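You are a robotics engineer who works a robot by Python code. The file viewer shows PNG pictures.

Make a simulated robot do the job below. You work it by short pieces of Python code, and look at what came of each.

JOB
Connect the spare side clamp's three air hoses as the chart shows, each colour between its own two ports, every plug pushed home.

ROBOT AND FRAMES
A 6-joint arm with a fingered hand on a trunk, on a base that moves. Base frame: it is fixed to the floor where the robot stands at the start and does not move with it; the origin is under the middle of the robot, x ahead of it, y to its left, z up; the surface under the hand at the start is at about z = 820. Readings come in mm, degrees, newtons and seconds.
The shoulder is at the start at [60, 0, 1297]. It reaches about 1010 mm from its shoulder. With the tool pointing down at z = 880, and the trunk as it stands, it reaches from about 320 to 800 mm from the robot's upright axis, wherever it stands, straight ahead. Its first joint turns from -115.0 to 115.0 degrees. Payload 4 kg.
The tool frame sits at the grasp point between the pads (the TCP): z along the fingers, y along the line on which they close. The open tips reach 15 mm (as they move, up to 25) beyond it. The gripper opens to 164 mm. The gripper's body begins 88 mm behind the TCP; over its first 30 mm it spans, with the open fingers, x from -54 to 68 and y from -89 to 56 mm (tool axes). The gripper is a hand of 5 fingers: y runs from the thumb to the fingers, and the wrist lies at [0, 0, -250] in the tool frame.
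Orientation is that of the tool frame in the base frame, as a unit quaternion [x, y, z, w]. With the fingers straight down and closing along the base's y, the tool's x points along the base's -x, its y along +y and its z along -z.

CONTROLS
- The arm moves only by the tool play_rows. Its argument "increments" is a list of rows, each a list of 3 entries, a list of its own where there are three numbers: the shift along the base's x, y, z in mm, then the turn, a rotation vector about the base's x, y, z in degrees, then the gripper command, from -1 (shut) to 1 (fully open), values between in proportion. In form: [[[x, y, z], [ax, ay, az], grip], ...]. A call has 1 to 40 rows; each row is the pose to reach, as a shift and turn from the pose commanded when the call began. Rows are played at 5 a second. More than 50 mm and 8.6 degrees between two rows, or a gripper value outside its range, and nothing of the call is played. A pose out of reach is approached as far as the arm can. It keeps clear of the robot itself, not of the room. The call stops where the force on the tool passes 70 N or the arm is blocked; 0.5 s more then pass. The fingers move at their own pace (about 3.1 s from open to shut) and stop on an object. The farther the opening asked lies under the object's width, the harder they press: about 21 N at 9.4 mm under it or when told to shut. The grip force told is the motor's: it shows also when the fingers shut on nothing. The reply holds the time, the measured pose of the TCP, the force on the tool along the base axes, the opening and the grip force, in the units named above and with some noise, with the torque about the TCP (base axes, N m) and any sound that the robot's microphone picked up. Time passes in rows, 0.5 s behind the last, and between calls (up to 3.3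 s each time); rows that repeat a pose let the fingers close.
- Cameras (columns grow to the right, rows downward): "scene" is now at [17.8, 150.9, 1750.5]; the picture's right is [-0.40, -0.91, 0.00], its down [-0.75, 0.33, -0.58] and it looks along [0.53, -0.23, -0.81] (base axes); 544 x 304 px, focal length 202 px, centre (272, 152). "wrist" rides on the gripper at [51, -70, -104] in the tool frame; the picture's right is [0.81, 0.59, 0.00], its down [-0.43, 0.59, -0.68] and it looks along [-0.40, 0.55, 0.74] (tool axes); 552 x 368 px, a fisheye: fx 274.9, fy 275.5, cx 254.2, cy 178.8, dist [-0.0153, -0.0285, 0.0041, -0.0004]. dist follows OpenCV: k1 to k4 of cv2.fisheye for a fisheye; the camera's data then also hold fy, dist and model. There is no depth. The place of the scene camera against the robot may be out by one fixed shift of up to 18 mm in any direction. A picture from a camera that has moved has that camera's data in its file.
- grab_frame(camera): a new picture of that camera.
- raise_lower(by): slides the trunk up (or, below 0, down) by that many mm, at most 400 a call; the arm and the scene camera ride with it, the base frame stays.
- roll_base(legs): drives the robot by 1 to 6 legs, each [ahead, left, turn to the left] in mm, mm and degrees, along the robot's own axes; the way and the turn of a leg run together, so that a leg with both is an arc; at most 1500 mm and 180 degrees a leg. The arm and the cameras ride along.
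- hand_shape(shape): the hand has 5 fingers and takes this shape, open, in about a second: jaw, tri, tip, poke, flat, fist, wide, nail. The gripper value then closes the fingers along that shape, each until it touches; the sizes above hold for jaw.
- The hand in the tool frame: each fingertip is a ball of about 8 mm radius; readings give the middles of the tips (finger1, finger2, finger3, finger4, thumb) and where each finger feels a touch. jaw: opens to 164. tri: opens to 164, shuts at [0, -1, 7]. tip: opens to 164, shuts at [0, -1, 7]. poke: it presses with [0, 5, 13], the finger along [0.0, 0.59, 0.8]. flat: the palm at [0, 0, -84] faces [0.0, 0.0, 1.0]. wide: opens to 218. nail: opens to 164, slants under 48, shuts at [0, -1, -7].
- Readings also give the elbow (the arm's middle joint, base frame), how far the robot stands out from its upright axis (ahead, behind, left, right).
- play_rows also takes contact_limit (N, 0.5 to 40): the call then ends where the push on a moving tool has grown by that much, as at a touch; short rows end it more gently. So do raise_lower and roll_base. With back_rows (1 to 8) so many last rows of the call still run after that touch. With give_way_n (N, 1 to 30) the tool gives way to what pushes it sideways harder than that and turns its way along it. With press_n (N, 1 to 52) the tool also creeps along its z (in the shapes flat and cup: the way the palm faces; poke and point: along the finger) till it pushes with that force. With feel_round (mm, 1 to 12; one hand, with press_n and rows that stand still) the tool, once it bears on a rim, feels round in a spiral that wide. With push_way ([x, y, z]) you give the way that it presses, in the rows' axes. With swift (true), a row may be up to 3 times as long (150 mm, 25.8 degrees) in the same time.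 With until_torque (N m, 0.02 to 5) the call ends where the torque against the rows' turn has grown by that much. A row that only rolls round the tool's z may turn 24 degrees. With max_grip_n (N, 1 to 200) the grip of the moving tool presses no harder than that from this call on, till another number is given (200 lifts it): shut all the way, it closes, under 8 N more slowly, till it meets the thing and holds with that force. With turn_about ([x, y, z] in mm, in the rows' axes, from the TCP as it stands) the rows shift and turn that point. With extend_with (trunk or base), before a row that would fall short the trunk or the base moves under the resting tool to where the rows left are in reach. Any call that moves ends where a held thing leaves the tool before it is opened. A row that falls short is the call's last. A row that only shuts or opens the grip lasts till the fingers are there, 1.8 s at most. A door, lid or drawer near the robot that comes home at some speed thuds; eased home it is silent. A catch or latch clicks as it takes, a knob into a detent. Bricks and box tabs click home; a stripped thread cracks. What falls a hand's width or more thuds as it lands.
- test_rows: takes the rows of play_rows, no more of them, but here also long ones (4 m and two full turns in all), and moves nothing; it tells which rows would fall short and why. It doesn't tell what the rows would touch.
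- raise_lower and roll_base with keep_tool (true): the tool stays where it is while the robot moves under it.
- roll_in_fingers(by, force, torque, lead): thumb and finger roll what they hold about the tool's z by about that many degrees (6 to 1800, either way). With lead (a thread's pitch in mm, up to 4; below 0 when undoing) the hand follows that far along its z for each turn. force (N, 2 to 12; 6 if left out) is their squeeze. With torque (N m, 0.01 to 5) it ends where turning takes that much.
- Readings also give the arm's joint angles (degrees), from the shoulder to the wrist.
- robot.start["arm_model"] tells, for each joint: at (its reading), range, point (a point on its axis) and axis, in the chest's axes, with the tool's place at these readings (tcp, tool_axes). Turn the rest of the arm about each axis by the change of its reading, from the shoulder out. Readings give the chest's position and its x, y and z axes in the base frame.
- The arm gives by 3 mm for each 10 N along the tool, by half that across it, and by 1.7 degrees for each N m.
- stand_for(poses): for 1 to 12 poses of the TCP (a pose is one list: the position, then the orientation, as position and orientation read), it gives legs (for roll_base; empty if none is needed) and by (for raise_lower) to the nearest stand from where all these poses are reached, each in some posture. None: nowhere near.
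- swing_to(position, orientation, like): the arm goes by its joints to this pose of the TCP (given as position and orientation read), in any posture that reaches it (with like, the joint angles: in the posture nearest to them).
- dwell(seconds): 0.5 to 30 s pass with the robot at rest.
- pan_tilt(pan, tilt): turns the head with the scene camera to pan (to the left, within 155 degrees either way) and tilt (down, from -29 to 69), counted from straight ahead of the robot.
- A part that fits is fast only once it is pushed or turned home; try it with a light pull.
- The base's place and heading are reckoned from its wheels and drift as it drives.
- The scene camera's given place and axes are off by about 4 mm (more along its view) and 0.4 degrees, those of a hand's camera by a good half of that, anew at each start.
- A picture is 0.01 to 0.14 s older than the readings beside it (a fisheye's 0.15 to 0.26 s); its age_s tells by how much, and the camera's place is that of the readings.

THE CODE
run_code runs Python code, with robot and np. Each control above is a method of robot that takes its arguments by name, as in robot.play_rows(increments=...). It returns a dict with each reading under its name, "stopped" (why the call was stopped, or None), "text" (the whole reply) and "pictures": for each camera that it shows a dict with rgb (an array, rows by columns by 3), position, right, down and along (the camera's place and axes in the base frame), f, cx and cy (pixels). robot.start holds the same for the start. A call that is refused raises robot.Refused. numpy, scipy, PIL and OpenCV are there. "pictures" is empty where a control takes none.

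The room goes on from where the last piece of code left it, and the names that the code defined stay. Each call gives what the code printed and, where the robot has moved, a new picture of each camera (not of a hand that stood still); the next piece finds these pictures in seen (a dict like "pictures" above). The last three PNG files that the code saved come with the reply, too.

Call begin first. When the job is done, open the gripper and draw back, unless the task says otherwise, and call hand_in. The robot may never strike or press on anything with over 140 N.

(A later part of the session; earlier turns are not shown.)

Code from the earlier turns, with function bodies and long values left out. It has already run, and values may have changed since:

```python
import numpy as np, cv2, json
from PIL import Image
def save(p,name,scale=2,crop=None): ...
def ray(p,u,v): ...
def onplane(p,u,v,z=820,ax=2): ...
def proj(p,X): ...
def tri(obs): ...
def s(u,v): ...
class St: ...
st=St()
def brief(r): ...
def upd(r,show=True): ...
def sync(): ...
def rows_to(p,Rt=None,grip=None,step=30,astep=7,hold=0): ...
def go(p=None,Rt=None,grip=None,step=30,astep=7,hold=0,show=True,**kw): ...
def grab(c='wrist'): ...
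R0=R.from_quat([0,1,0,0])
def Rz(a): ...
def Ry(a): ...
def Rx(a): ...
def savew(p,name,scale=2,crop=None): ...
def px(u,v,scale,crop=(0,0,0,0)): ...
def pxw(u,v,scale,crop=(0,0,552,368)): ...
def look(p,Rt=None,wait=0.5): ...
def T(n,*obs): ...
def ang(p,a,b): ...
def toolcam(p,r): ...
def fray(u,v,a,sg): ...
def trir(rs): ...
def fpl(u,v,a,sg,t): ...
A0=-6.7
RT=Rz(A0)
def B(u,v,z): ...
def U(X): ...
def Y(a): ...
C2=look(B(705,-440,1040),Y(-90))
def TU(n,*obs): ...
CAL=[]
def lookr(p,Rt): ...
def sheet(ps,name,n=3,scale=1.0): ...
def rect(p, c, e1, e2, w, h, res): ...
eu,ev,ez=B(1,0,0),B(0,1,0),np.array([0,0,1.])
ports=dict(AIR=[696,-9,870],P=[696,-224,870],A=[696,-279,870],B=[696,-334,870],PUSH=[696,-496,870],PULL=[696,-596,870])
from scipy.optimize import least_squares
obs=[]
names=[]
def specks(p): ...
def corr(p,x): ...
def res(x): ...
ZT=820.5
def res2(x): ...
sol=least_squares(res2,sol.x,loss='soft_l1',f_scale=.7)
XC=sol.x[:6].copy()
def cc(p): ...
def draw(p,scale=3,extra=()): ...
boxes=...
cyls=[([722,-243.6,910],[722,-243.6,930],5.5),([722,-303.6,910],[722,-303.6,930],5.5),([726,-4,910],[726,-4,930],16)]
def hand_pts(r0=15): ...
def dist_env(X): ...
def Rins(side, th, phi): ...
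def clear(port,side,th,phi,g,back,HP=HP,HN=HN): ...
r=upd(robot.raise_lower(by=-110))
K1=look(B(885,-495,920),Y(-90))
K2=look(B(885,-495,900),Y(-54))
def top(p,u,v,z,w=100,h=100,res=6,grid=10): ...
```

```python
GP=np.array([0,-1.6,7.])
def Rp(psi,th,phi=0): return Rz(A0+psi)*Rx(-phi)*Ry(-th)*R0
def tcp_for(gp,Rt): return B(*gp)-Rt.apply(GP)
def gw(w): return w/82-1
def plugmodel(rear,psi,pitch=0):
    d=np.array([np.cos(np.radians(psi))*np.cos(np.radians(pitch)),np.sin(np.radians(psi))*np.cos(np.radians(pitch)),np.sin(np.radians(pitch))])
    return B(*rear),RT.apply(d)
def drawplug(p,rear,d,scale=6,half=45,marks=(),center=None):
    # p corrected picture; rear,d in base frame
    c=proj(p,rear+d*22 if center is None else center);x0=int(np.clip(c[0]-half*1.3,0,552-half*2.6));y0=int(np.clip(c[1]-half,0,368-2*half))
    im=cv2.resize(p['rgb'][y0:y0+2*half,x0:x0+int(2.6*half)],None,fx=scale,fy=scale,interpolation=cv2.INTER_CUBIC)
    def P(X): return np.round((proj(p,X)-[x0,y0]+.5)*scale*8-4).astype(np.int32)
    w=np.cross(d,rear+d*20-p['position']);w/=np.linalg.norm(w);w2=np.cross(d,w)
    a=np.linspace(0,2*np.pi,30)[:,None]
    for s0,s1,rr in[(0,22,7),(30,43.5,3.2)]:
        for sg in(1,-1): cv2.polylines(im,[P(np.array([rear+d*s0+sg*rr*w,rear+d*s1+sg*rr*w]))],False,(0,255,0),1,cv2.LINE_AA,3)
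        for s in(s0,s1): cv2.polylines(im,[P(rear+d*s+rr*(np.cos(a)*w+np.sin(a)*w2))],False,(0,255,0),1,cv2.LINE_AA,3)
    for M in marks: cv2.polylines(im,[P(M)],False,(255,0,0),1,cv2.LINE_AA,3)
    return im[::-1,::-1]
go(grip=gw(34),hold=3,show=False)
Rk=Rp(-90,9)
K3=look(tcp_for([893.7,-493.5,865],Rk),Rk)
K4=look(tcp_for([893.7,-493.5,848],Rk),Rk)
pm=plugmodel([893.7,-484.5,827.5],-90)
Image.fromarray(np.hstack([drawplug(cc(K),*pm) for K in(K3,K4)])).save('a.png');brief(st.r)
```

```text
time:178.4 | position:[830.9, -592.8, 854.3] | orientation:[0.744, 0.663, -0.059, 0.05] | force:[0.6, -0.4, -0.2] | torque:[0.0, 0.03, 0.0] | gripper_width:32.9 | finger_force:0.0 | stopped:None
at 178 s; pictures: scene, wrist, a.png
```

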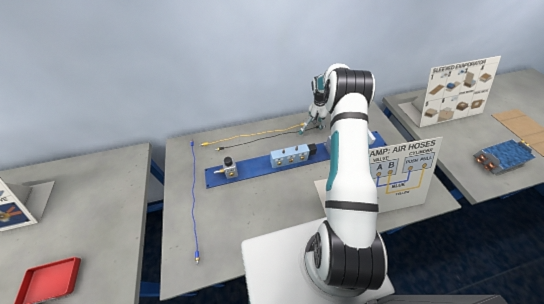

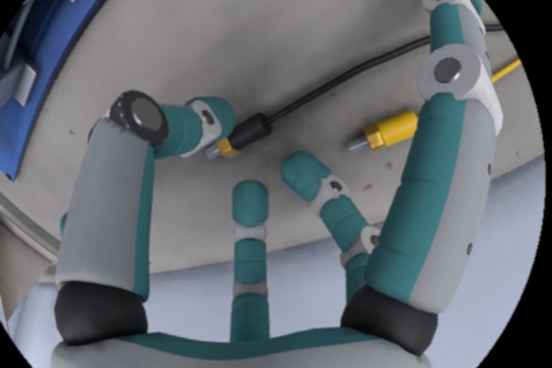

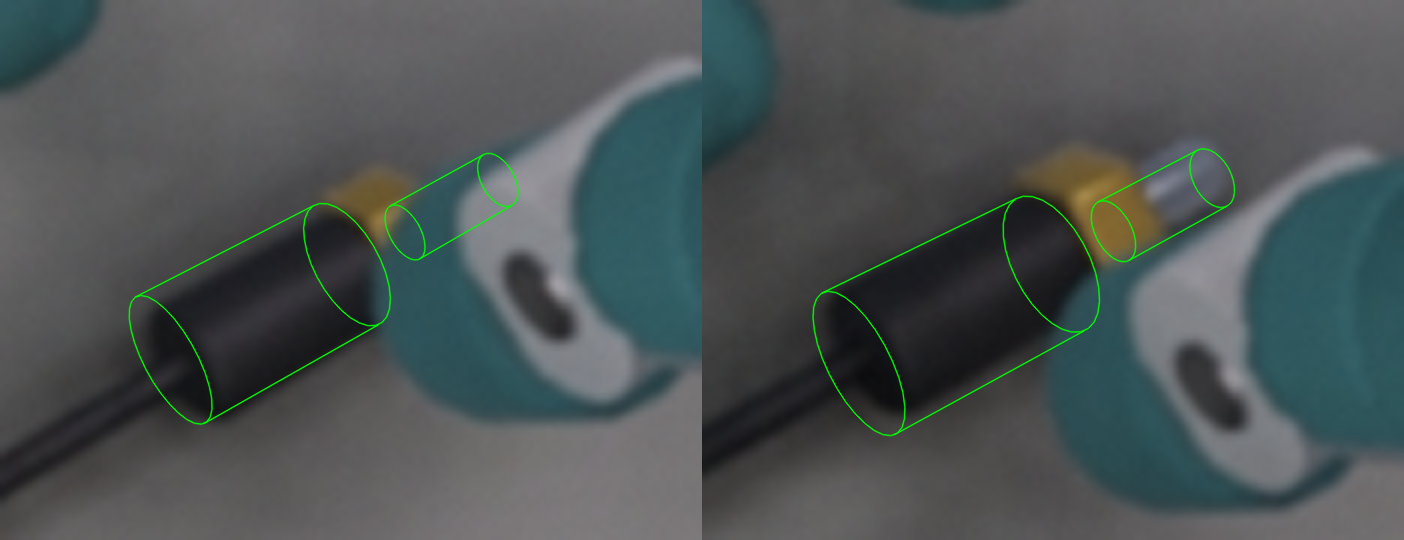

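```python
Rk=Rp(-88.5,9)
go(tcp_for([894,-494.5,838],Rk),Rk,grip=gw(28),hold=3,show=False)
r=go(tcp_for([894,-494.5,828],Rk),step=1,contact_limit=2)
print(U(np.array(r['position'])+Rk.apply(GP)),r['fingertips'])
```

```text
time:181.7 | position:[831.3, -594.2, 837.7] | orientation:[0.736, 0.673, -0.058, 0.051] | force:[-0.3, -0.4, 1.1] | torque:[-0.01, 0.01, -0.01] | gripper_width:27.5 | finger_force:0.1 | stopped:stopped in row 8: the force on the tool changed by as much as was asked; the commanded pose now lies on the row's line, as far along as the tool got
   >> touch: [-, [16.1, 14.4, 16.7], -, -, -]
[ 893.4 -494.3  830.8] [[112.8, -35.7, -10.9], [13.6, 18.2, 6.6], [-12.7, 17.5, 7.3], [-113.0, -35.3, -11.2], [-0.4, -21.7, 6.5]]
at 182 s; pictures: scene, wrist
```

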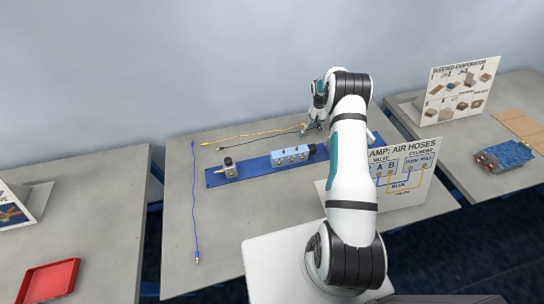

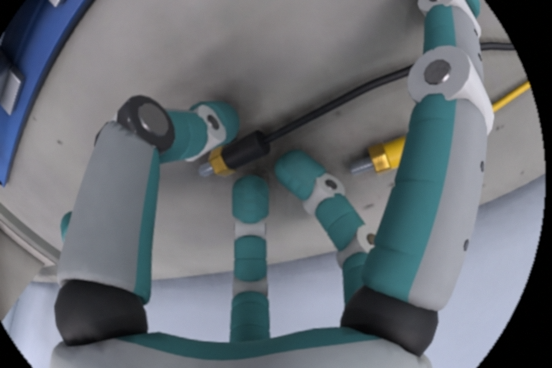

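```python
def stay(n,grip=None,show=True,**kw):
    g=st.grip if grip is None else grip
    r=robot.play_rows(increments=[[[0,0,0],[0,0,0],float(g)]]*n,**kw);st.grip=g
    return upd(r,show)
r=stay(10,-1,max_grip_n=8);print(r['text'])
G1=grab();savew(G1,'a.png',6,(170,80,330,230))
```

```text
time:184.6 | position:[831.4, -594.4, 839.5] | orientation:[0.736, 0.672, -0.057, 0.051] | force:[0.3, 0.2, 4.7] | torque:[0.01, -0.02, 0.01] | gripper_width:10.0 | finger_force:4.6 | stopped:None
   >> touch: [-, [5.8, 6.3, 8.1], [-5.5, 5.9, 10.4], -, [0.2, -6.0, 9.1]]
time: 184.6
position: [831.4, -594.4, 839.5]
orientation: [0.736, 0.672, -0.057, 0.051]
force: [0.3, 0.2, 4.7]
mean force: [-0.1, -0.05, 2.63]
torque: [0.01, -0.02, 0.01]
gripper_width: 10.0
finger_force: 4.6
shape: tip
fingertips: [[105.1, -34.3, -4.0], [6.8, 9.6, 4.3], [-6.6, 9.8, 6.2], [-98.5, -33.3, -1.1], [0.2, -8.0, 5.0]]
touch: [-, [5.8, 6.3, 8.1], [-5.5, 5.9, 10.4], -, [0.2, -6.0, 9.1]]
joint angles: [20.2, 62.3, 0.0, 67.5, -11.3, 47.4, -14.2]
elbow: [533.6, -404.3, 1317.6]
joints allow a turn about the tool's z of: [180.0, -150.0]
trunk travel left (down, up): [-717.0, 273.0]
robot x, y, heading: [178.3, -250.1, -6.4]
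stands out: [743.0, 314.0, 309.0, 380.0]
chest position: [182.2, -248.7, 1189.7]
chest axes: [[0.9934, -0.1146, -0.0017], [0.1147, 0.9934, 0.0], [0.0017, -0.0002, 1.0]]
head pan, tilt: [-15.1, 55.0]
at 185 s; pictures: scene, wrist, a.png
```

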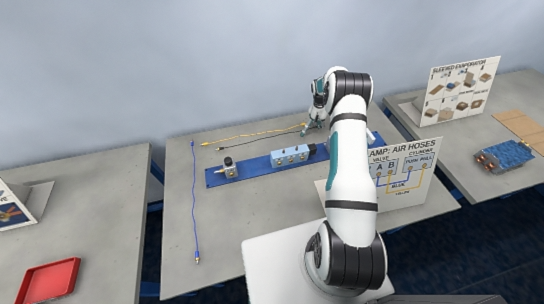

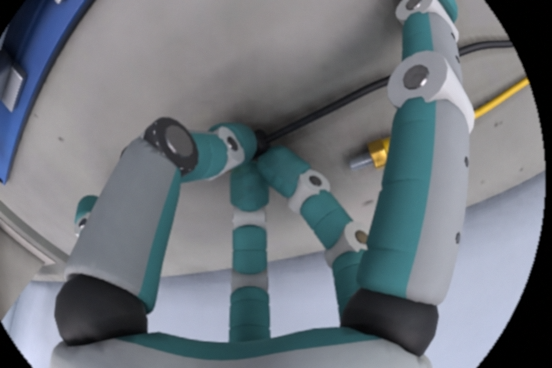

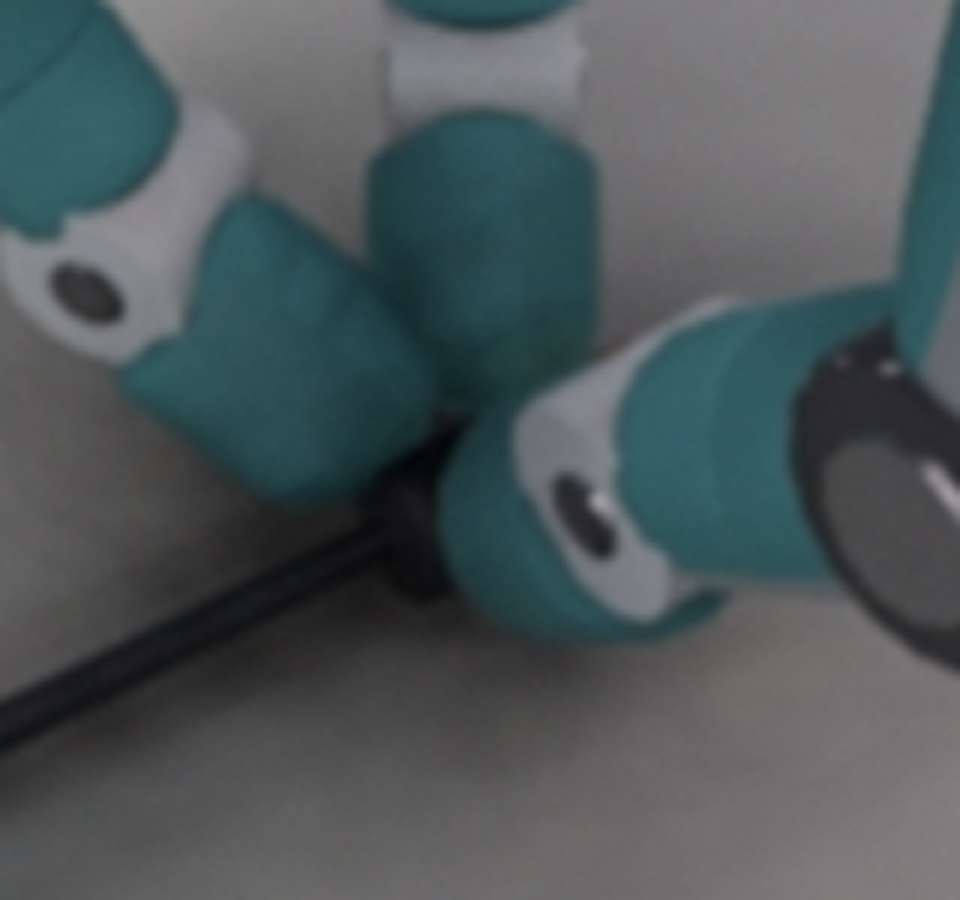

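```python
def ft(r=None):
    r=r or st.r;print('   tips',r['fingertips'])
r=stay(5);ft()
go(st.p+[0,0,4],step=1,hold=2);ft()
go(st.p+[0,0,12],step=2,hold=2);ft()
G1=grab();savew(G1,'a.png',6,(170,80,330,230))
```

```text
time:185.7 | position:[831.5, -594.4, 839.3] | orientation:[0.736, 0.672, -0.057, 0.051] | force:[0.2, -0.7, 4.0] | torque:[0.01, 0.05, -0.03] | gripper_width:11.2 | finger_force:4.7 | stopped:None
   >> touch: [-, [6.0, 5.5, 8.1], [-6.0, 5.8, 11.3], -, [0.8, -6.1, 9.2]]
   tips [[105.1, -34.3, -4.0], [6.8, 9.6, 4.3], [-6.6, 9.8, 6.2], [-98.5, -33.3, -1.1], [0.2, -8.0, 5.0]]
time:187.4 | position:[831.3, -595.1, 843.7] | orientation:[0.736, 0.672, -0.057, 0.051] | force:[-0.4, 0.9, 2.2] | torque:[0.02, -0.03, 0.0] | gripper_width:10.3 | finger_force:6.2 | stopped:None
   >> touch: [-, -, -, -, [-2.6, -5.7, 10.4]]
   tips [[101.6, -32.9, -2.3], [7.8, 8.4, 5.0], [-5.3, 7.2, 4.9], [-97.0, -31.4, 0.9], [-0.6, -8.3, 3.9]]
time:188.6 | position:[830.3, -593.9, 846.9] | orientation:[0.736, 0.672, -0.057, 0.051] | force:[-1.1, 0.6, 1.9] | torque:[-0.01, 0.0, -0.01] | gripper_width:0.1 | finger_force:0.0 | stopped:stopped in row 4: the held thing left the tool; the commanded pose is now the measured one
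   >> touch: [-, -, -, -, [-1.4, -1.3, 12.3]]
   >> stopped in row 4: the held thing left the tool; the commanded pose is now the measured one
   tips [[111.8, -35.5, -10.1], [6.8, 8.7, 7.4], [-5.7, 7.3, 9.4], [-111.6, -36.1, -9.4], [0.3, -5.8, 7.2]]
at 189 s; pictures: scene, wrist, a.png
```

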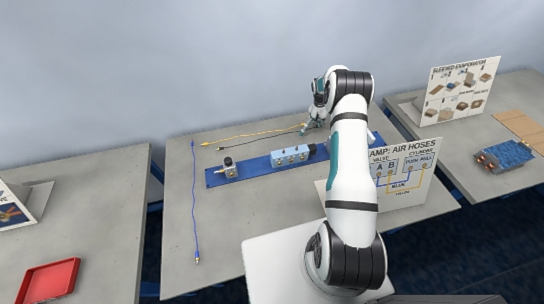

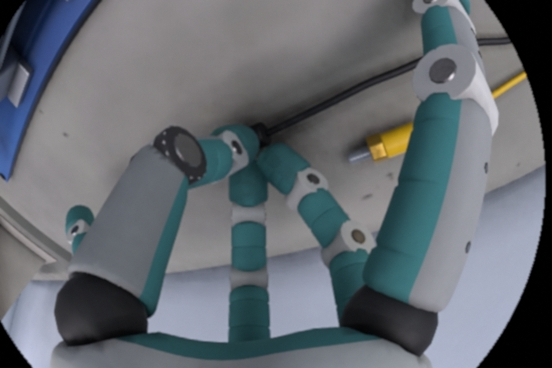

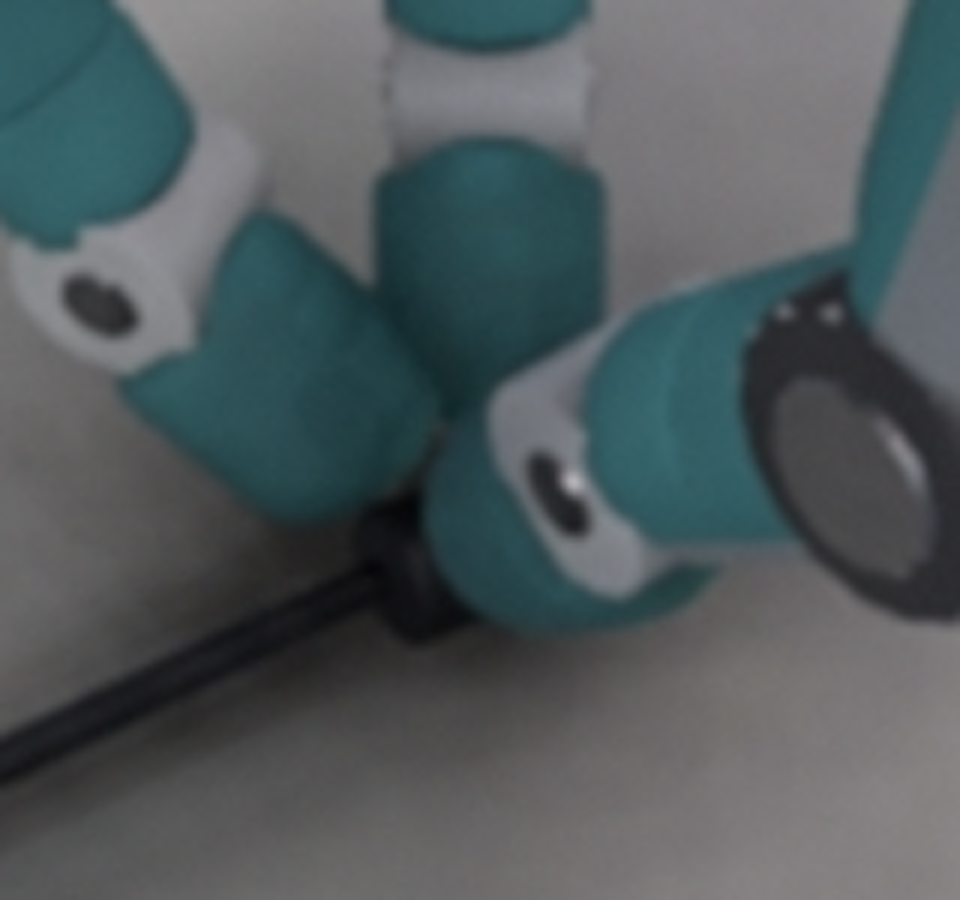

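```python
stay(4,gw(34),False)
go(tcp_for([894,-494.5,880],Rk),Rk,show=False)
r=upd(robot.hand_shape(shape='nail'),False);st.grip=1
Rk=Rp(-88.5,0)
K5=look(B(893,-494,870),Rk)
Image.fromarray(drawplug(cc(K5),*plugmodel([894,-485.5,827.5],-88.5))).save('a.png')
for w in(40,28,14,0):
    r=stay(8,gw(w),False);print(w,r['gripper_width'],r['finger_force']);ft()
for i in range(3):
    r=stay(8,-1,False);ft()
r=stay(8,-1,False,max_grip_n=200);print(r['gripper_width'],r['finger_force']);ft()
r=stay(8,-1,False);print(r['gripper_width'],r['finger_force']);ft()
r=stay(8,gw(26),False);ft()
```

```text
40 40.4 0.0
   tips [[113.2, -37.5, -10.3], [16.1, 22.1, -8.1], [-17.3, 23.3, -8.0], [-113.0, -37.5, -11.6], [-0.2, -27.6, -7.6]]
28 28.0 0.2
   tips [[112.2, -37.0, -10.8], [12.0, 18.1, -6.6], [-12.9, 18.8, -7.1], [-113.0, -37.5, -11.6], [1.0, -21.8, -7.3]]
14 13.9 0.0
   tips [[111.0, -35.7, -8.8], [9.1, 11.0, -7.5], [-8.9, 12.3, -8.1], [-111.4, -35.5, -9.4], [1.2, -15.8, -7.3]]
0 0.0 7.5
   tips [[94.6, -30.9, 2.8], [6.0, 4.1, -6.5], [-6.0, 5.0, -7.2], [-90.3, -28.9, 5.5], [0.2, -5.9, -6.6]]
   tips [[88.3, -29.5, 5.3], [6.0, 4.1, -6.5], [-6.0, 5.0, -7.2], [-88.4, -29.0, 5.2], [0.2, -5.9, -6.6]]
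   tips [[88.3, -29.5, 5.3], [6.0, 4.1, -6.5], [-6.0, 5.0, -7.2], [-88.4, -29.0, 5.2], [0.2, -5.9, -6.6]]
   tips [[88.3, -29.5, 5.3], [6.0, 4.1, -6.5], [-6.0, 5.0, -7.2], [-88.4, -29.0, 5.2], [0.2, -5.9, -6.6]]
0.0 20.9
   tips [[88.3, -29.5, 5.3], [6.9, 3.9, -7.9], [-6.2, 4.0, -5.5], [-89.0, -28.9, 5.4], [0.1, -5.0, -7.7]]
0.0 21.2
   tips [[88.3, -29.5, 5.3], [6.9, 3.9, -7.9], [-6.2, 4.0, -5.5], [-89.0, -28.9, 5.4], [0.1, -5.0, -7.7]]
   tips [[111.8, -36.8, -11.6], [12.7, 18.0, -7.2], [-11.4, 17.2, -7.4], [-110.4, -36.2, -8.3], [-0.2, -20.3, -6.9]]
at 215 s; pictures: scene, wrist, a.png
```

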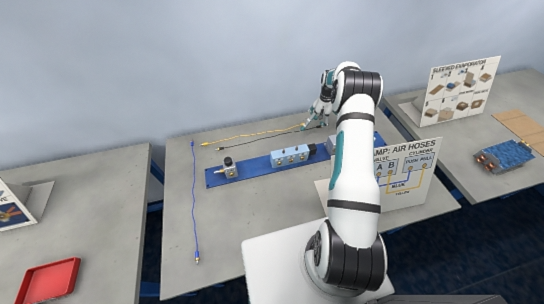

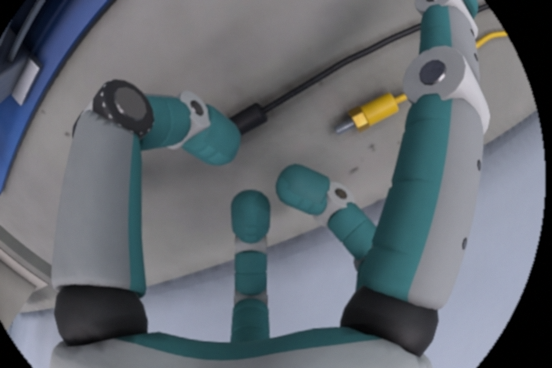

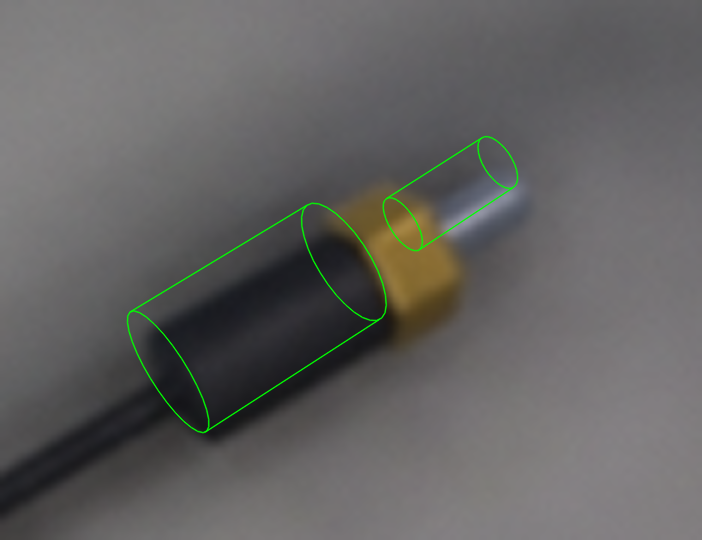

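```python
Image.fromarray(top(K5,892,-505,827.5,70,50,12,5)).save('a.png')
GP=np.array([0,-1.6,-7.])
Rk=Rp(-90,0)
go(tcp_for([891.7,-496,838],Rk),Rk,hold=2,show=False)
K6=grab();Image.fromarray(drawplug(cc(K6),*plugmodel([891.7,-486,827.5],-90))).save('b.png');brief(st.r)
```

```text
time:216.3 | position:[829.7, -597.9, 831.1] | orientation:[0.745, 0.667, -0.001, 0.0] | force:[0.4, 0.9, -0.6] | torque:[0.02, -0.02, 0.01] | gripper_width:26.0 | finger_force:0.1 | stopped:None
at 216 s; pictures: scene, wrist, a.png, b.png
```

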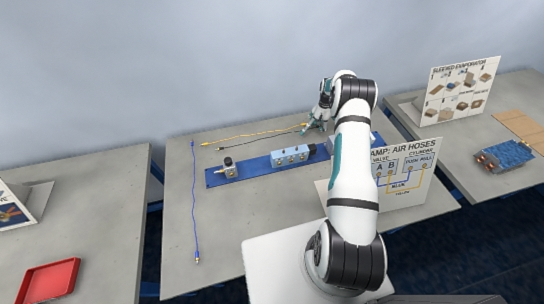

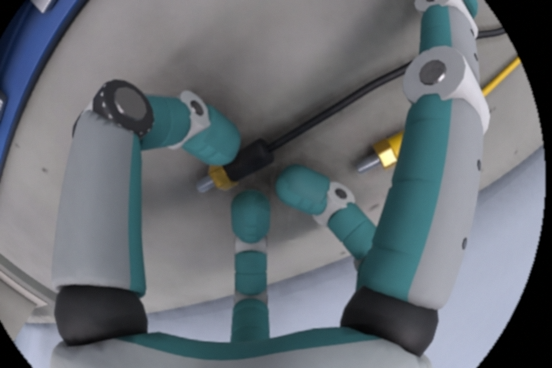

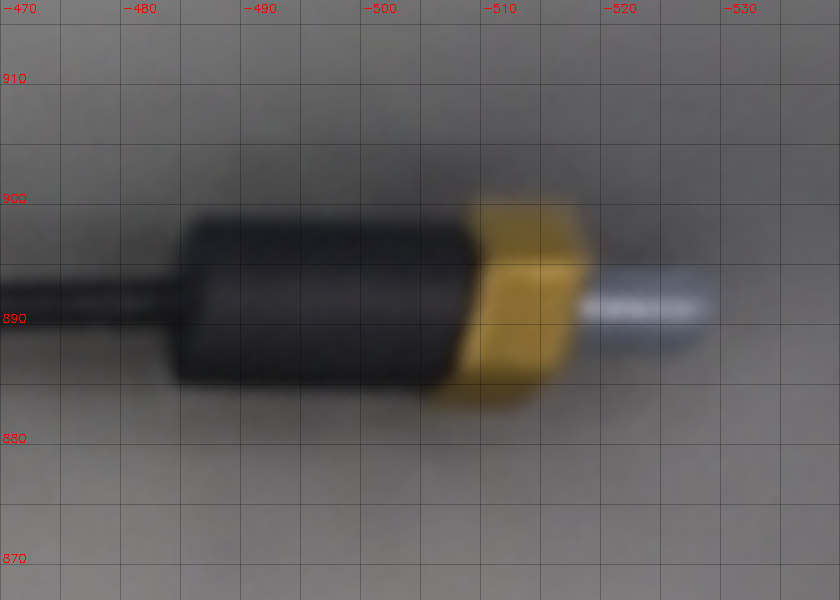

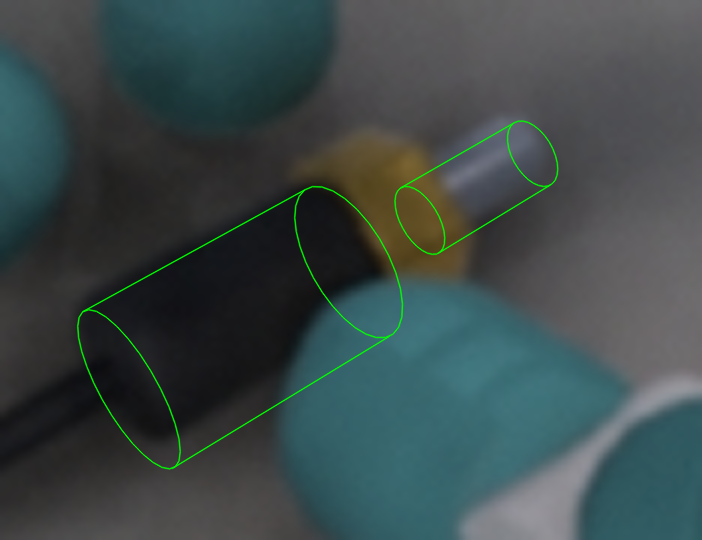

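```python
r=go(tcp_for([892,-496,825],Rk),step=1,contact_limit=2);ft()
r=stay(3,press_n=3);ft()
r=stay(6,gw(6),press_n=3,max_grip_n=5);ft();sync()
G1=grab();savew(G1,'a.png',6,(170,100,330,250))
```

```text
time:219.5 | position:[830.1, -596.4, 820.4] | orientation:[0.745, 0.667, -0.001, 0.0] | force:[0.3, -0.4, -0.2] | torque:[0.01, -0.01, 0.02] | gripper_width:26.2 | finger_force:0.0 | stopped:stopped in row 13: the force on the tool changed by as much as was asked; the commanded pose now lies on the row's line, as far along as the tool got
   >> touch: [-, -, -, -, [-0.2, -20.3, 0.5]]
   tips [[111.8, -36.8, -11.6], [13.0, 17.0, -7.4], [-11.4, 17.2, -7.4], [-110.4, -36.2, -8.3], [-0.2, -20.3, -6.9]]
time:220.3 | position:[830.1, -596.4, 820.0] | orientation:[0.745, 0.667, -0.001, 0.0] | force:[-0.2, 0.5, 2.5] | torque:[0.0, 0.0, 0.04] | gripper_width:26.8 | finger_force:0.0 | stopped:None
   >> touch: [-, [13.3, 16.0, 0.7], -, -, [-0.7, -20.1, 0.1]]
   tips [[111.8, -36.8, -11.6], [13.0, 17.0, -7.4], [-11.4, 17.2, -7.4], [-110.4, -36.2, -8.3], [-0.1, -21.0, -7.8]]
time:221.7 | position:[831.3, -596.7, 821.1] | orientation:[0.746, 0.666, -0.004, -0.001] | force:[-0.8, -0.8, 6.1] | torque:[-0.15, 0.23, 0.0] | gripper_width:13.8 | finger_force:4.9 | stopped:None
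   >> touch: [[107.8, -35.5, 1.4], [7.8, 4.7, -6.8], [-7.6, 5.3, -7.6], [-104.1, -34.4, 3.0], [0.2, -8.5, -7.0]]
   tips [[107.0, -35.0, -4.9], [7.7, 12.0, -8.4], [-8.5, 10.2, -8.5], [-104.9, -33.8, -3.3], [0.0, -14.5, -7.9]]
at 222 s; pictures: scene, wrist, a.png
```

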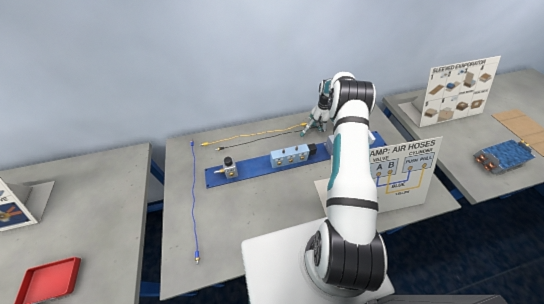

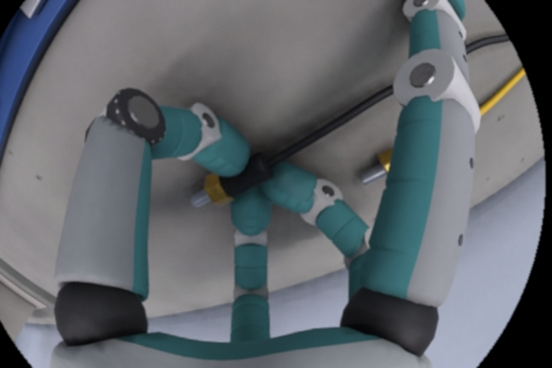

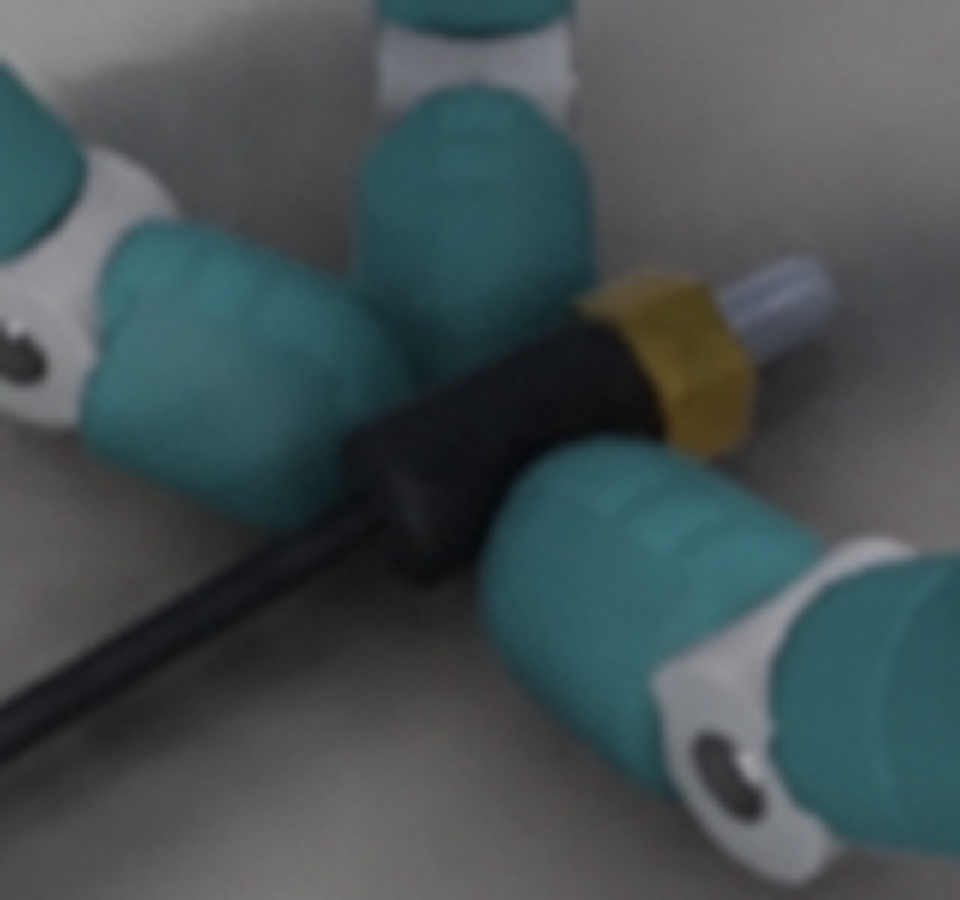

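```python
go(st.p+[0,0,8],step=2,hold=1);ft()
go(st.p+[0,0,32],step=8,hold=3);ft()
r=stay(15);ft()
G1=grab();savew(G1,'a.png',6,(170,100,330,250))
```

```text
time:223.2 | position:[830.3, -597.7, 827.3] | orientation:[0.745, 0.667, -0.002, -0.002] | force:[-0.4, 0.1, 0.5] | torque:[0.08, 0.03, 0.0] | gripper_width:13.6 | finger_force:5.3 | stopped:None
   >> touch: [[97.8, -31.9, 7.7], [8.4, 5.3, -6.5], [-9.5, 5.3, -7.3], -, [0.0, -9.1, -7.4]]
   tips [[98.3, -32.3, 1.9], [8.2, 11.6, -8.1], [-8.5, 10.2, -8.5], [-100.5, -31.6, 0.3], [0.0, -14.5, -7.9]]
time:224.7 | position:[830.2, -596.8, 859.2] | orientation:[0.745, 0.667, -0.002, -0.001] | force:[0.5, -0.4, -0.9] | torque:[0.0, 0.0, 0.01] | gripper_width:13.5 | finger_force:4.7 | stopped:None
   >> touch: [-, [9.2, 4.6, -7.2], [-10.3, 5.0, -6.7], -, [-0.5, -8.9, -6.9]]
   tips [[94.7, -30.7, 2.7], [8.2, 11.6, -8.1], [-8.5, 10.2, -8.5], [-100.9, -32.1, -1.2], [0.0, -14.5, -7.9]]
time:227.8 | position:[830.1, -596.8, 859.1] | orientation:[0.745, 0.667, -0.002, -0.001] | force:[0.8, 0.2, 0.0] | torque:[0.0, -0.01, -0.01] | gripper_width:13.3 | finger_force:4.9 | stopped:None
   >> touch: [-, [9.2, 5.2, -7.2], [-9.1, 4.7, -6.6], -, [0.2, -9.0, -6.8]]
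   tips [[94.7, -30.7, 2.7], [8.2, 11.6, -8.1], [-8.5, 10.2, -8.5], [-100.9, -32.1, -1.2], [0.0, -14.5, -7.9]]
at 228 s; pictures: scene, wrist, a.png
```

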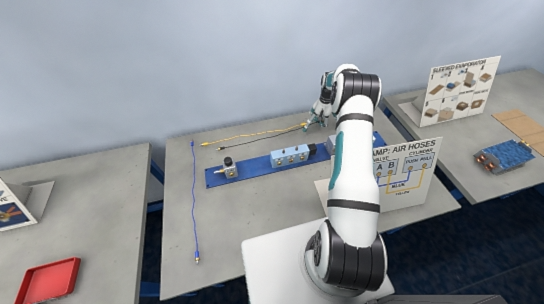

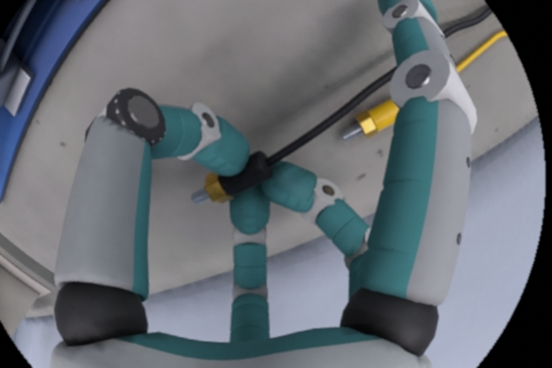

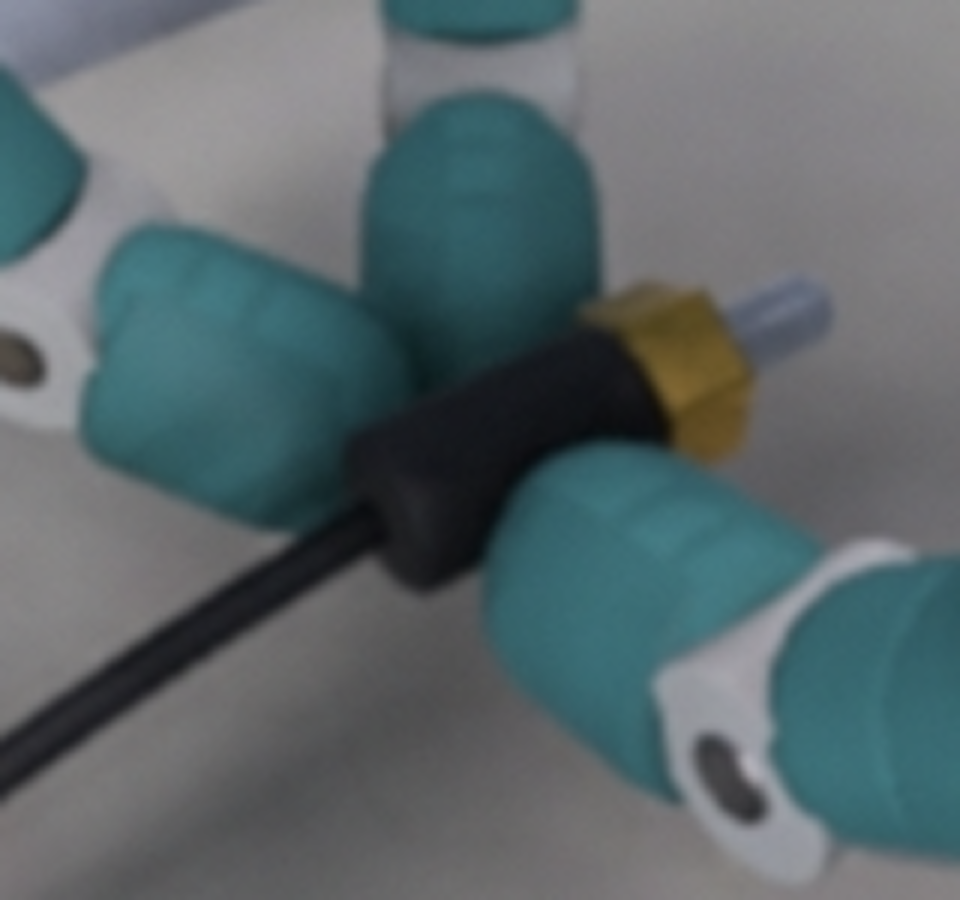

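```python
TC0=dict(G1);TC0.update(position=np.array([50.6,-70.3,-104.2]),right=np.array([.809,.5878,0]),down=np.array([-.4327,.5955,-.6769]),along=np.array([-.3979,.5476,.7361]))
TC=corr(TC0,XC);print(TC['position'])
def fr(u,v,a,sg,t):
    o,d=ray(TC,u,v);a=np.radians(a)
    M=np.array([[np.cos(a),np.sin(a),0],[-sg*np.sin(a),sg*np.cos(a),0],[0,0,1]]);o=M@o;d=M@d
    return o+d*(t-o[1])/d[1]
for t in(7,9): print('f1 PIP',fr(417,77,-18,-1,t),'DIP',fr(401,12,-18,-1,t),'th PIP',fr(144,110,270,1,t),'DIP',fr(209,123,270,1,t),'f2 DIP',fr(328,190,54,-1,t))
def plug_in_hand(p,rear,d,name=None,scale=7):
    q=dict(TC);q['rgb']=p['rgb'];im=drawplug(q,np.array(rear,float),np.array(d,float)/np.linalg.norm(d),scale)
    if name: Image.fromarray(im).save(name)
    return im
plug_in_hand(G1,[9.5,-1.8,-7],[-1,0,0],'a.png')
r=stay(15,gw(10),max_grip_n=200);ft()
G2=grab()
r=stay(15,gw(6));ft()
G3=grab()
Image.fromarray(np.hstack([plug_in_hand(G,[9.5,-1.8,-7],[-1,0,0]) for G in(G2,G3)])).save('b.png')
```

```text
[  51.1  -65.6 -100.7]
f1 PIP [ 76.3   7.  -48.2] DIP [ 91.5   7.  -19.1] th PIP [ 56.8   7.  -36.5] DIP [ 33.7   7.  -13.7] f2 DIP [ 36.2   7.  -12.7]
f1 PIP [ 75.9   9.  -50.9] DIP [ 90.4   9.  -23.3] th PIP [ 57.2   9.  -39.4] DIP [ 35.1   9.  -17.6] f2 DIP [ 34.6   9.  -15.1]
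time:231.0 | position:[830.1, -596.8, 859.1] | orientation:[0.745, 0.667, -0.002, -0.001] | force:[0.8, -0.1, 0.2] | torque:[0.0, -0.06, 0.02] | gripper_width:13.3 | finger_force:7.1 | stopped:None
   >> touch: [-, [9.4, 5.3, -6.4], [-9.2, 4.7, -7.3], -, [0.3, -8.8, -7.7]]
   tips [[88.9, -29.6, 5.3], [8.2, 11.6, -8.1], [-8.1, 10.2, -7.9], [-94.9, -30.7, 2.3], [0.0, -14.5, -7.9]]
time:234.2 | position:[830.1, -596.8, 859.1] | orientation:[0.745, 0.667, -0.002, -0.001] | force:[0.0, 0.5, -1.0] | torque:[-0.02, -0.03, 0.0] | gripper_width:12.4 | finger_force:14.3 | stopped:None
   >> touch: [-, [8.1, 4.3, -8.2], [-7.8, 4.7, -6.5], -, [0.3, -9.5, -9.0]]
   tips [[88.9, -29.6, 5.3], [8.0, 10.0, -8.6], [-7.0, 9.9, -8.3], [-99.6, -31.6, -0.2], [-0.1, -14.4, -8.5]]
at 234 s; pictures: scene, wrist, a.png, b.png
```

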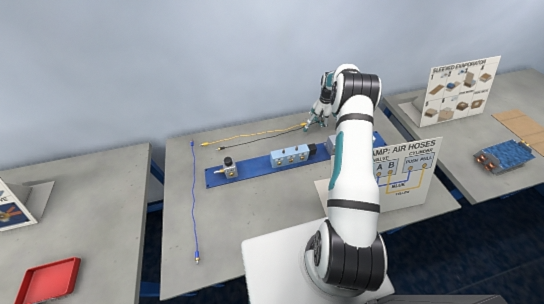

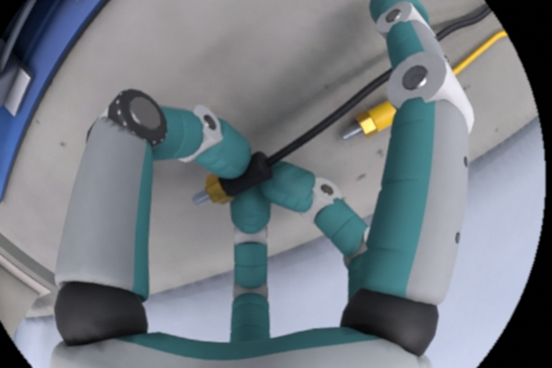

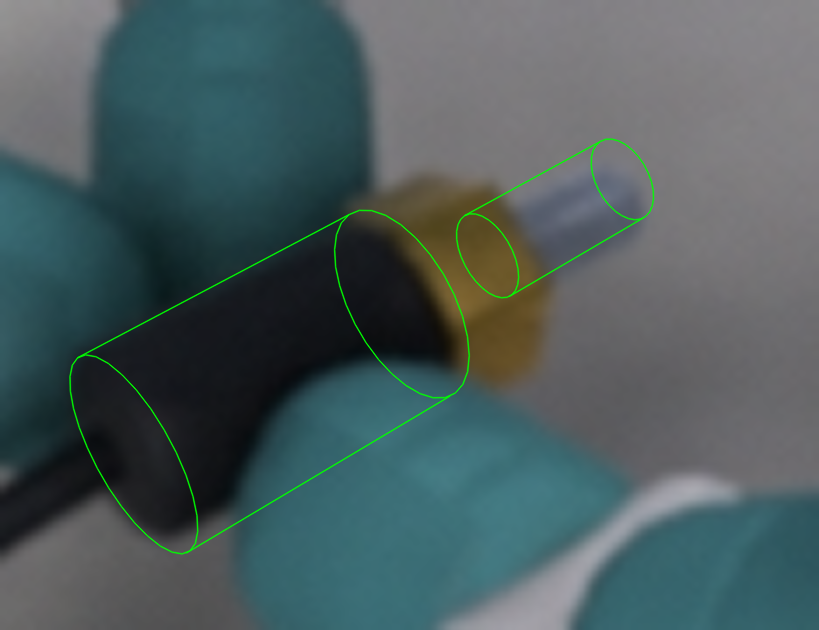

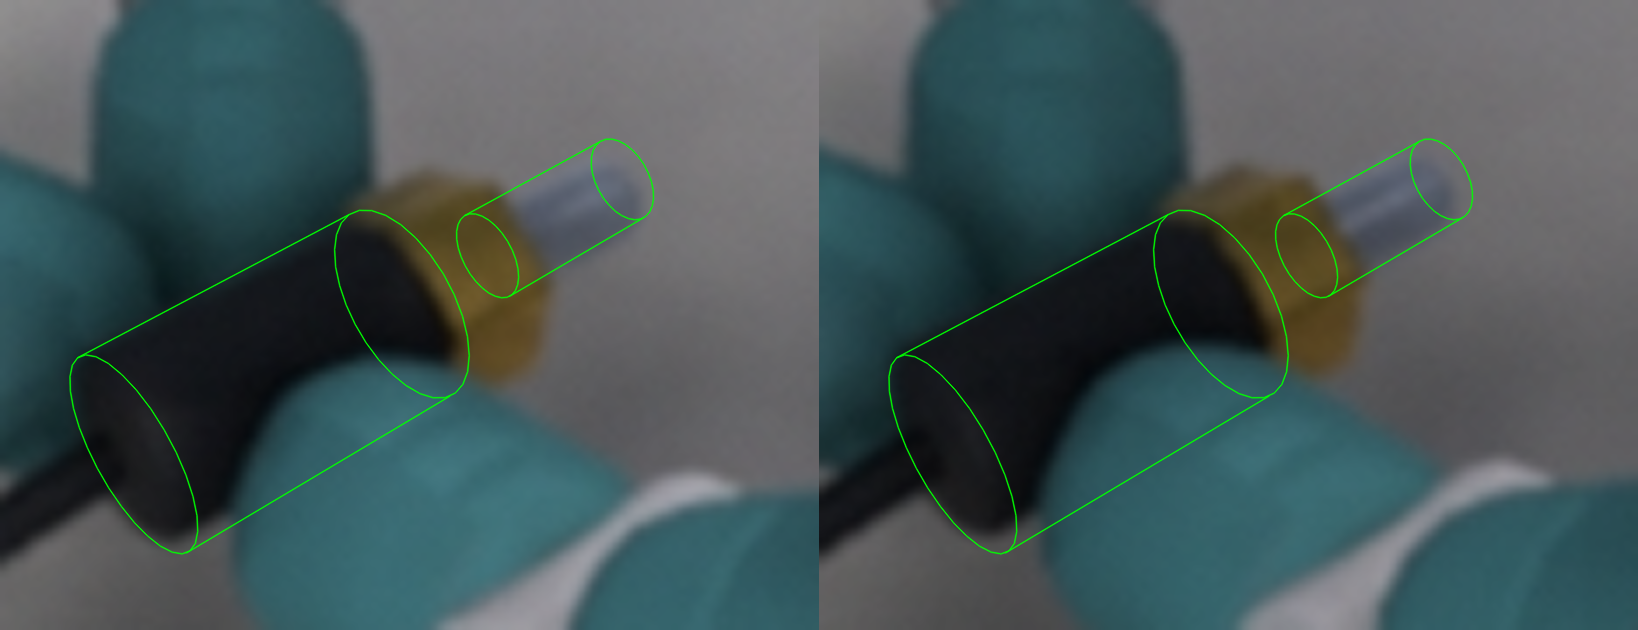

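```python
def hand_pts(r0=14.5):
    P=[];N=[]
    k=r0-14.5
    closed=[(46,-92),(57+.5*k,-37),(35+.9*k,-13),(r0,-8)]
    sp1=[(46,-92),(75,-48),(90,-19),(93,5)];sp2=[(46,-92),(84,-50),(106,-24),(118,-10)]
    for n,a,ch in[('f1',-18,sp1),('f1e',-18,sp2),('f2',54,closed),('f3',126,closed),('f4',198,sp1),('f4e',198,sp2),('th',270,closed)]:
        ch=np.array(ch,float)
        for i in range(3):
            for t in np.linspace(0,1,12):
                q=ch[i]*(1-t)+ch[i+1]*t
                P.append([q[0]*np.cos(np.radians(a)),q[0]*np.sin(np.radians(a)),q[1]]);N.append(n)
    return np.array(P),np.array(N)
HP,HN=hand_pts();GP=np.array([0,-1.8,-7.])
def clear(port,side,th,phi,g,back):
    Rm=Rins(side,th,phi)
    gp=np.array(ports[port],float)-[30-g+back,0,0]
    X=gp+Rm.apply(HP-GP)
    d,w=dist_env(X);i=d.argmin();return round(d[i]-8.5,1),HN[i],w[i]
for th in(0,10,20,25,30,35,40):
  for g in(9,):
    s_=f'th {th} g {g}: '
    for port in ports:
        best=max(((min(clear(port,sd,th,ph,g,b) for b in(0,8,16)),sd,ph) for sd in(-1,) for ph in range(-40,56,5)))
        s_+=f'{port} {best[0][0]:.1f} {best[0][1]}/{best[0][2]} ({best[2]})  '
    print(s_)
for port in('AIR','PUSH','PULL'):
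    for sd in(-1,1): print(port,sd,[(ph,float(min(clear(port,sd,0,ph,9,b) for b in(0,8,16))[0])) for ph in range(-40,1,5)])
```

```text
th 0 g 9: AIR -9.4 f4/reg (-5)  P -13.9 f4/valve (45)  A -14.1 f4/valve (45)  B -11.4 f3/valve (-15)  PUSH -15.4 f4/rods (0)  PULL -6.5 f3/rods (-15)  
th 10 g 9: AIR -6.7 f4/reg (-10)  P -11.3 f4/valve (45)  A -11.6 f4/valve (40)  B -9.1 f4/valve (-10)  PUSH -13.2 f4/c1 (20)  PULL -2.6 f4/rod (-10)  
th 20 g 9: AIR -4.0 f4/reg (-10)  P -10.8 f4/valve (55)  A -10.5 f4/valve (40)  B -9.7 f4/valve (-5)  PUSH -10.9 f4/c1 (15)  PULL -2.5 f4/c2 (0)  
th 25 g 9: AIR -7.6 f4/reg (0)  P -9.5 f4/valve (45)  A -9.7 f4/valve (40)  B -9.2 f4/valve (35)  PUSH -10.4 f4/rods (10)  PULL -5.5 f4/c2 (5)  
th 30 g 9: AIR -10.4 f4/reg (50)  P -5.3 f4/valve (40)  A -5.6 f4/valve (35)  B -5.9 f4/valve (35)  PUSH -5.3 f4/c1 (40)  PULL -5.3 f4/c2 (40)  
th 35 g 9: AIR -7.3 f4/reg (55)  P 0.4 f4/valve (35)  A 0.1 f4/valve (30)  B -0.2 f4/valve (30)  PUSH 0.5 f4/c1 (35)  PULL 0.5 f4/c2 (35)  
th 40 g 9: AIR -3.4 f4/reg (55)  P 5.3 f4/valve (40)  A 1.0 f4/cyl (35)  B -2.2 f4/cyl (35)  PUSH 5.3 f4/c1 (40)  PULL 5.3 f4/c2 (40)  
AIR -1 [(-40, -15.9), (-35, -15.6), (-30, -15.4), (-25, -14.5), (-20, -12.6), (-15, -10.9), (-10, -9.4), (-5, -9.4), (0, -12.0)]
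AIR 1 [(-40, -15.9), (-35, -15.6), (-30, -15.1), (-25, -13.8), (-20, -12.0), (-15, -10.3), (-10, -8.7), (-5, -8.8), (0, -11.8)]
PUSH -1 [(-40, -28.5), (-35, -26.0), (-30, -24.7), (-25, -22.3), (-20, -20.6), (-15, -18.7), (-10, -16.5), (-5, -15.5), (0, -15.4)]
PUSH 1 [(-40, -15.6), (-35, -13.3), (-30, -11.2), (-25, -9.2), (-20, -7.3), (-15, -6.0), (-10, -7.2), (-5, -8.4), (0, -9.5)]
PULL -1 [(-40, -15.6), (-35, -13.3), (-30, -11.2), (-25, -9.2), (-20, -7.3), (-15, -6.5), (-10, -7.7), (-5, -8.8), (0, -10.0)]
PULL 1 [(-40, -28.5), (-35, -26.0), (-30, -24.7), (-25, -22.3), (-20, -20.6), (-15, -18.7), (-10, -16.5), (-5, -15.5), (0, -15.4)]
at 234 s; pictures: none, as the robot has not moved
```

```python
go(B(885,-440,1000),Y(-90),step=20,show=False)
go(B(870,-150,1160),Y(-90),step=20)
r=upd(robot.raise_lower(by=250));sync();print(r['joint angles'])
r=upd(robot.dwell(seconds=2),False)
Sn=grab('scene');save(Sn,'a.png',4,(130,40,400,270))
```

```text
time:240.8 | position:[847.2, -250.7, 1158.2] | orientation:[0.748, 0.663, 0.002, 0.0] | force:[0.3, 0.2, 0.3] | torque:[0.01, -0.04, 0.02] | gripper_width:12.0 | finger_force:13.2 | stopped:None
   >> touch: [-, [7.4, 5.2, -7.2], [-7.1, 5.5, -7.0], -, [-0.9, -8.2, -6.8]]
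time:244.4 | position:[846.1, -249.9, 1407.5] | orientation:[0.748, 0.663, 0.002, 0.0] | force:[-0.3, 0.4, 0.0] | torque:[0.02, -0.01, 0.01] | gripper_width:11.9 | finger_force:13.1 | stopped:None
   >> touch: [-, [7.7, 5.0, -7.5], [-8.1, 5.2, -7.3], -, [0.2, -9.4, -7.3]]
[-6.8, 28.5, 0.0, 77.0, 0.3, 74.3, 7.1]
at 247 s; pictures: scene, wrist, a.png
```

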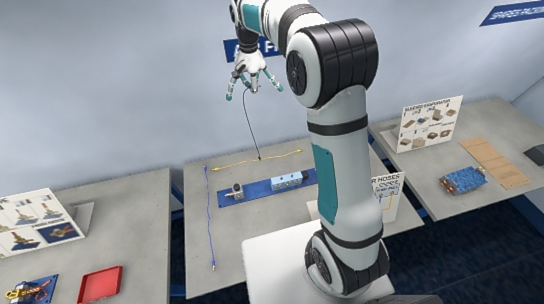

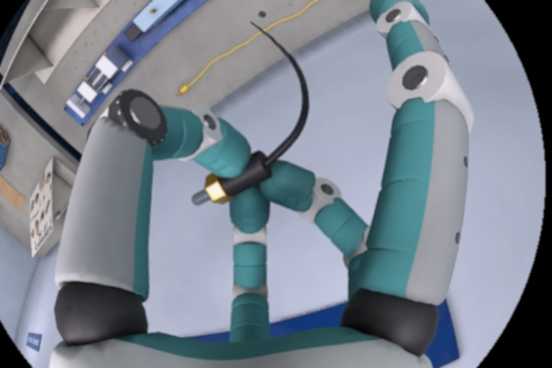

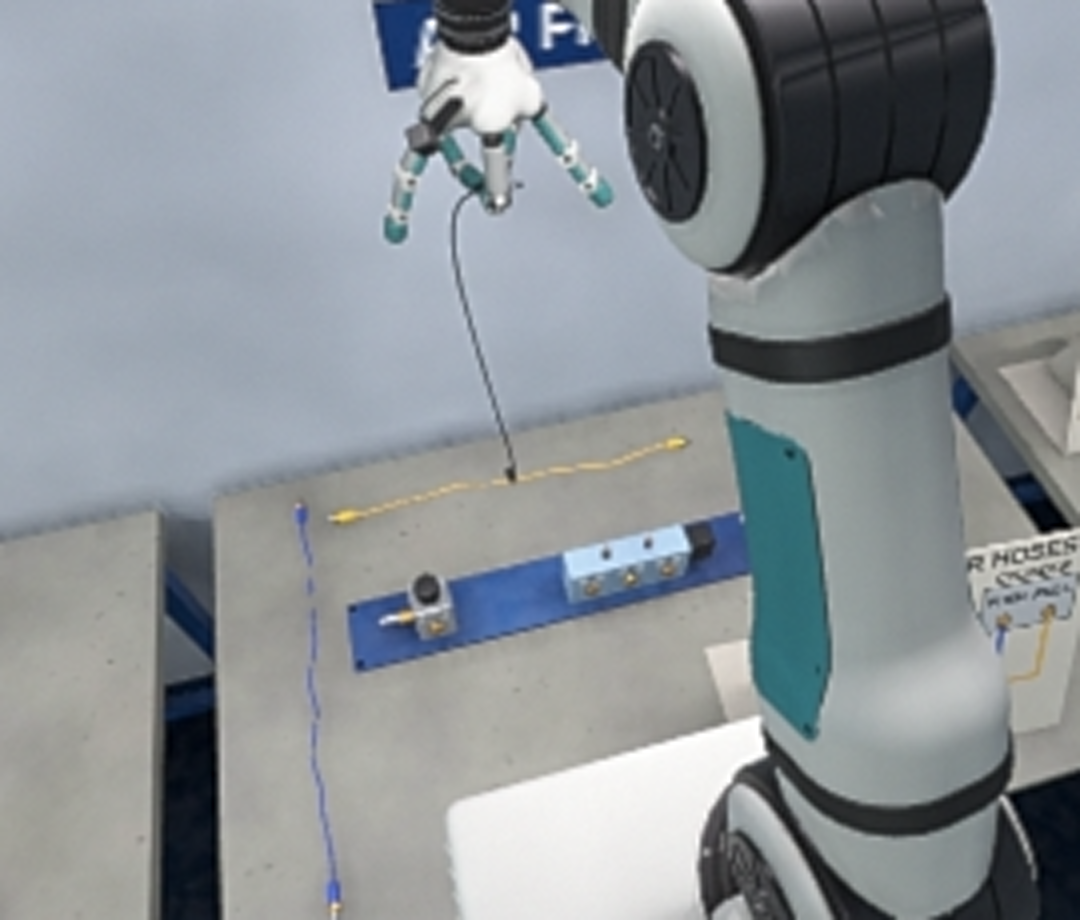

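```python
r=upd(robot.roll_base(legs=[[-150,0,0]],contact_limit=15),False);sync();print(U(r['position']),U(r['chest position']),r['stopped'])
go(B(630,-150,1415),Y(-90),step=10,show=False)
go(B(630,-150,1415),Y(0),astep=5,show=False)
go(B(630,-155,1415),Y(70),astep=5)
r=upd(robot.dwell(seconds=4),False);print(r['joint angles'])
Sn=grab('scene');save(Sn,'a.png',4,(130,40,400,270))
```

```text
[ 723.7 -149.8 1406.9] [  64.8 -223.3 1437.9] None
time:263.7 | position:[606.4, -227.7, 1415.9] | orientation:[-0.526, 0.851, 0.0, -0.003] | force:[0.0, 0.1, 0.2] | torque:[0.02, 0.02, -0.03] | gripper_width:11.8 | finger_force:13.8 | stopped:None
   >> touch: [-, [8.0, 5.5, -7.2], [-7.8, 5.7, -6.7], -, [-0.3, -9.7, -7.0]]
[-7.7, 13.4, 0.0, 97.2, -0.1, 69.7, -152.2]
at 268 s; pictures: scene, wrist, a.png
```

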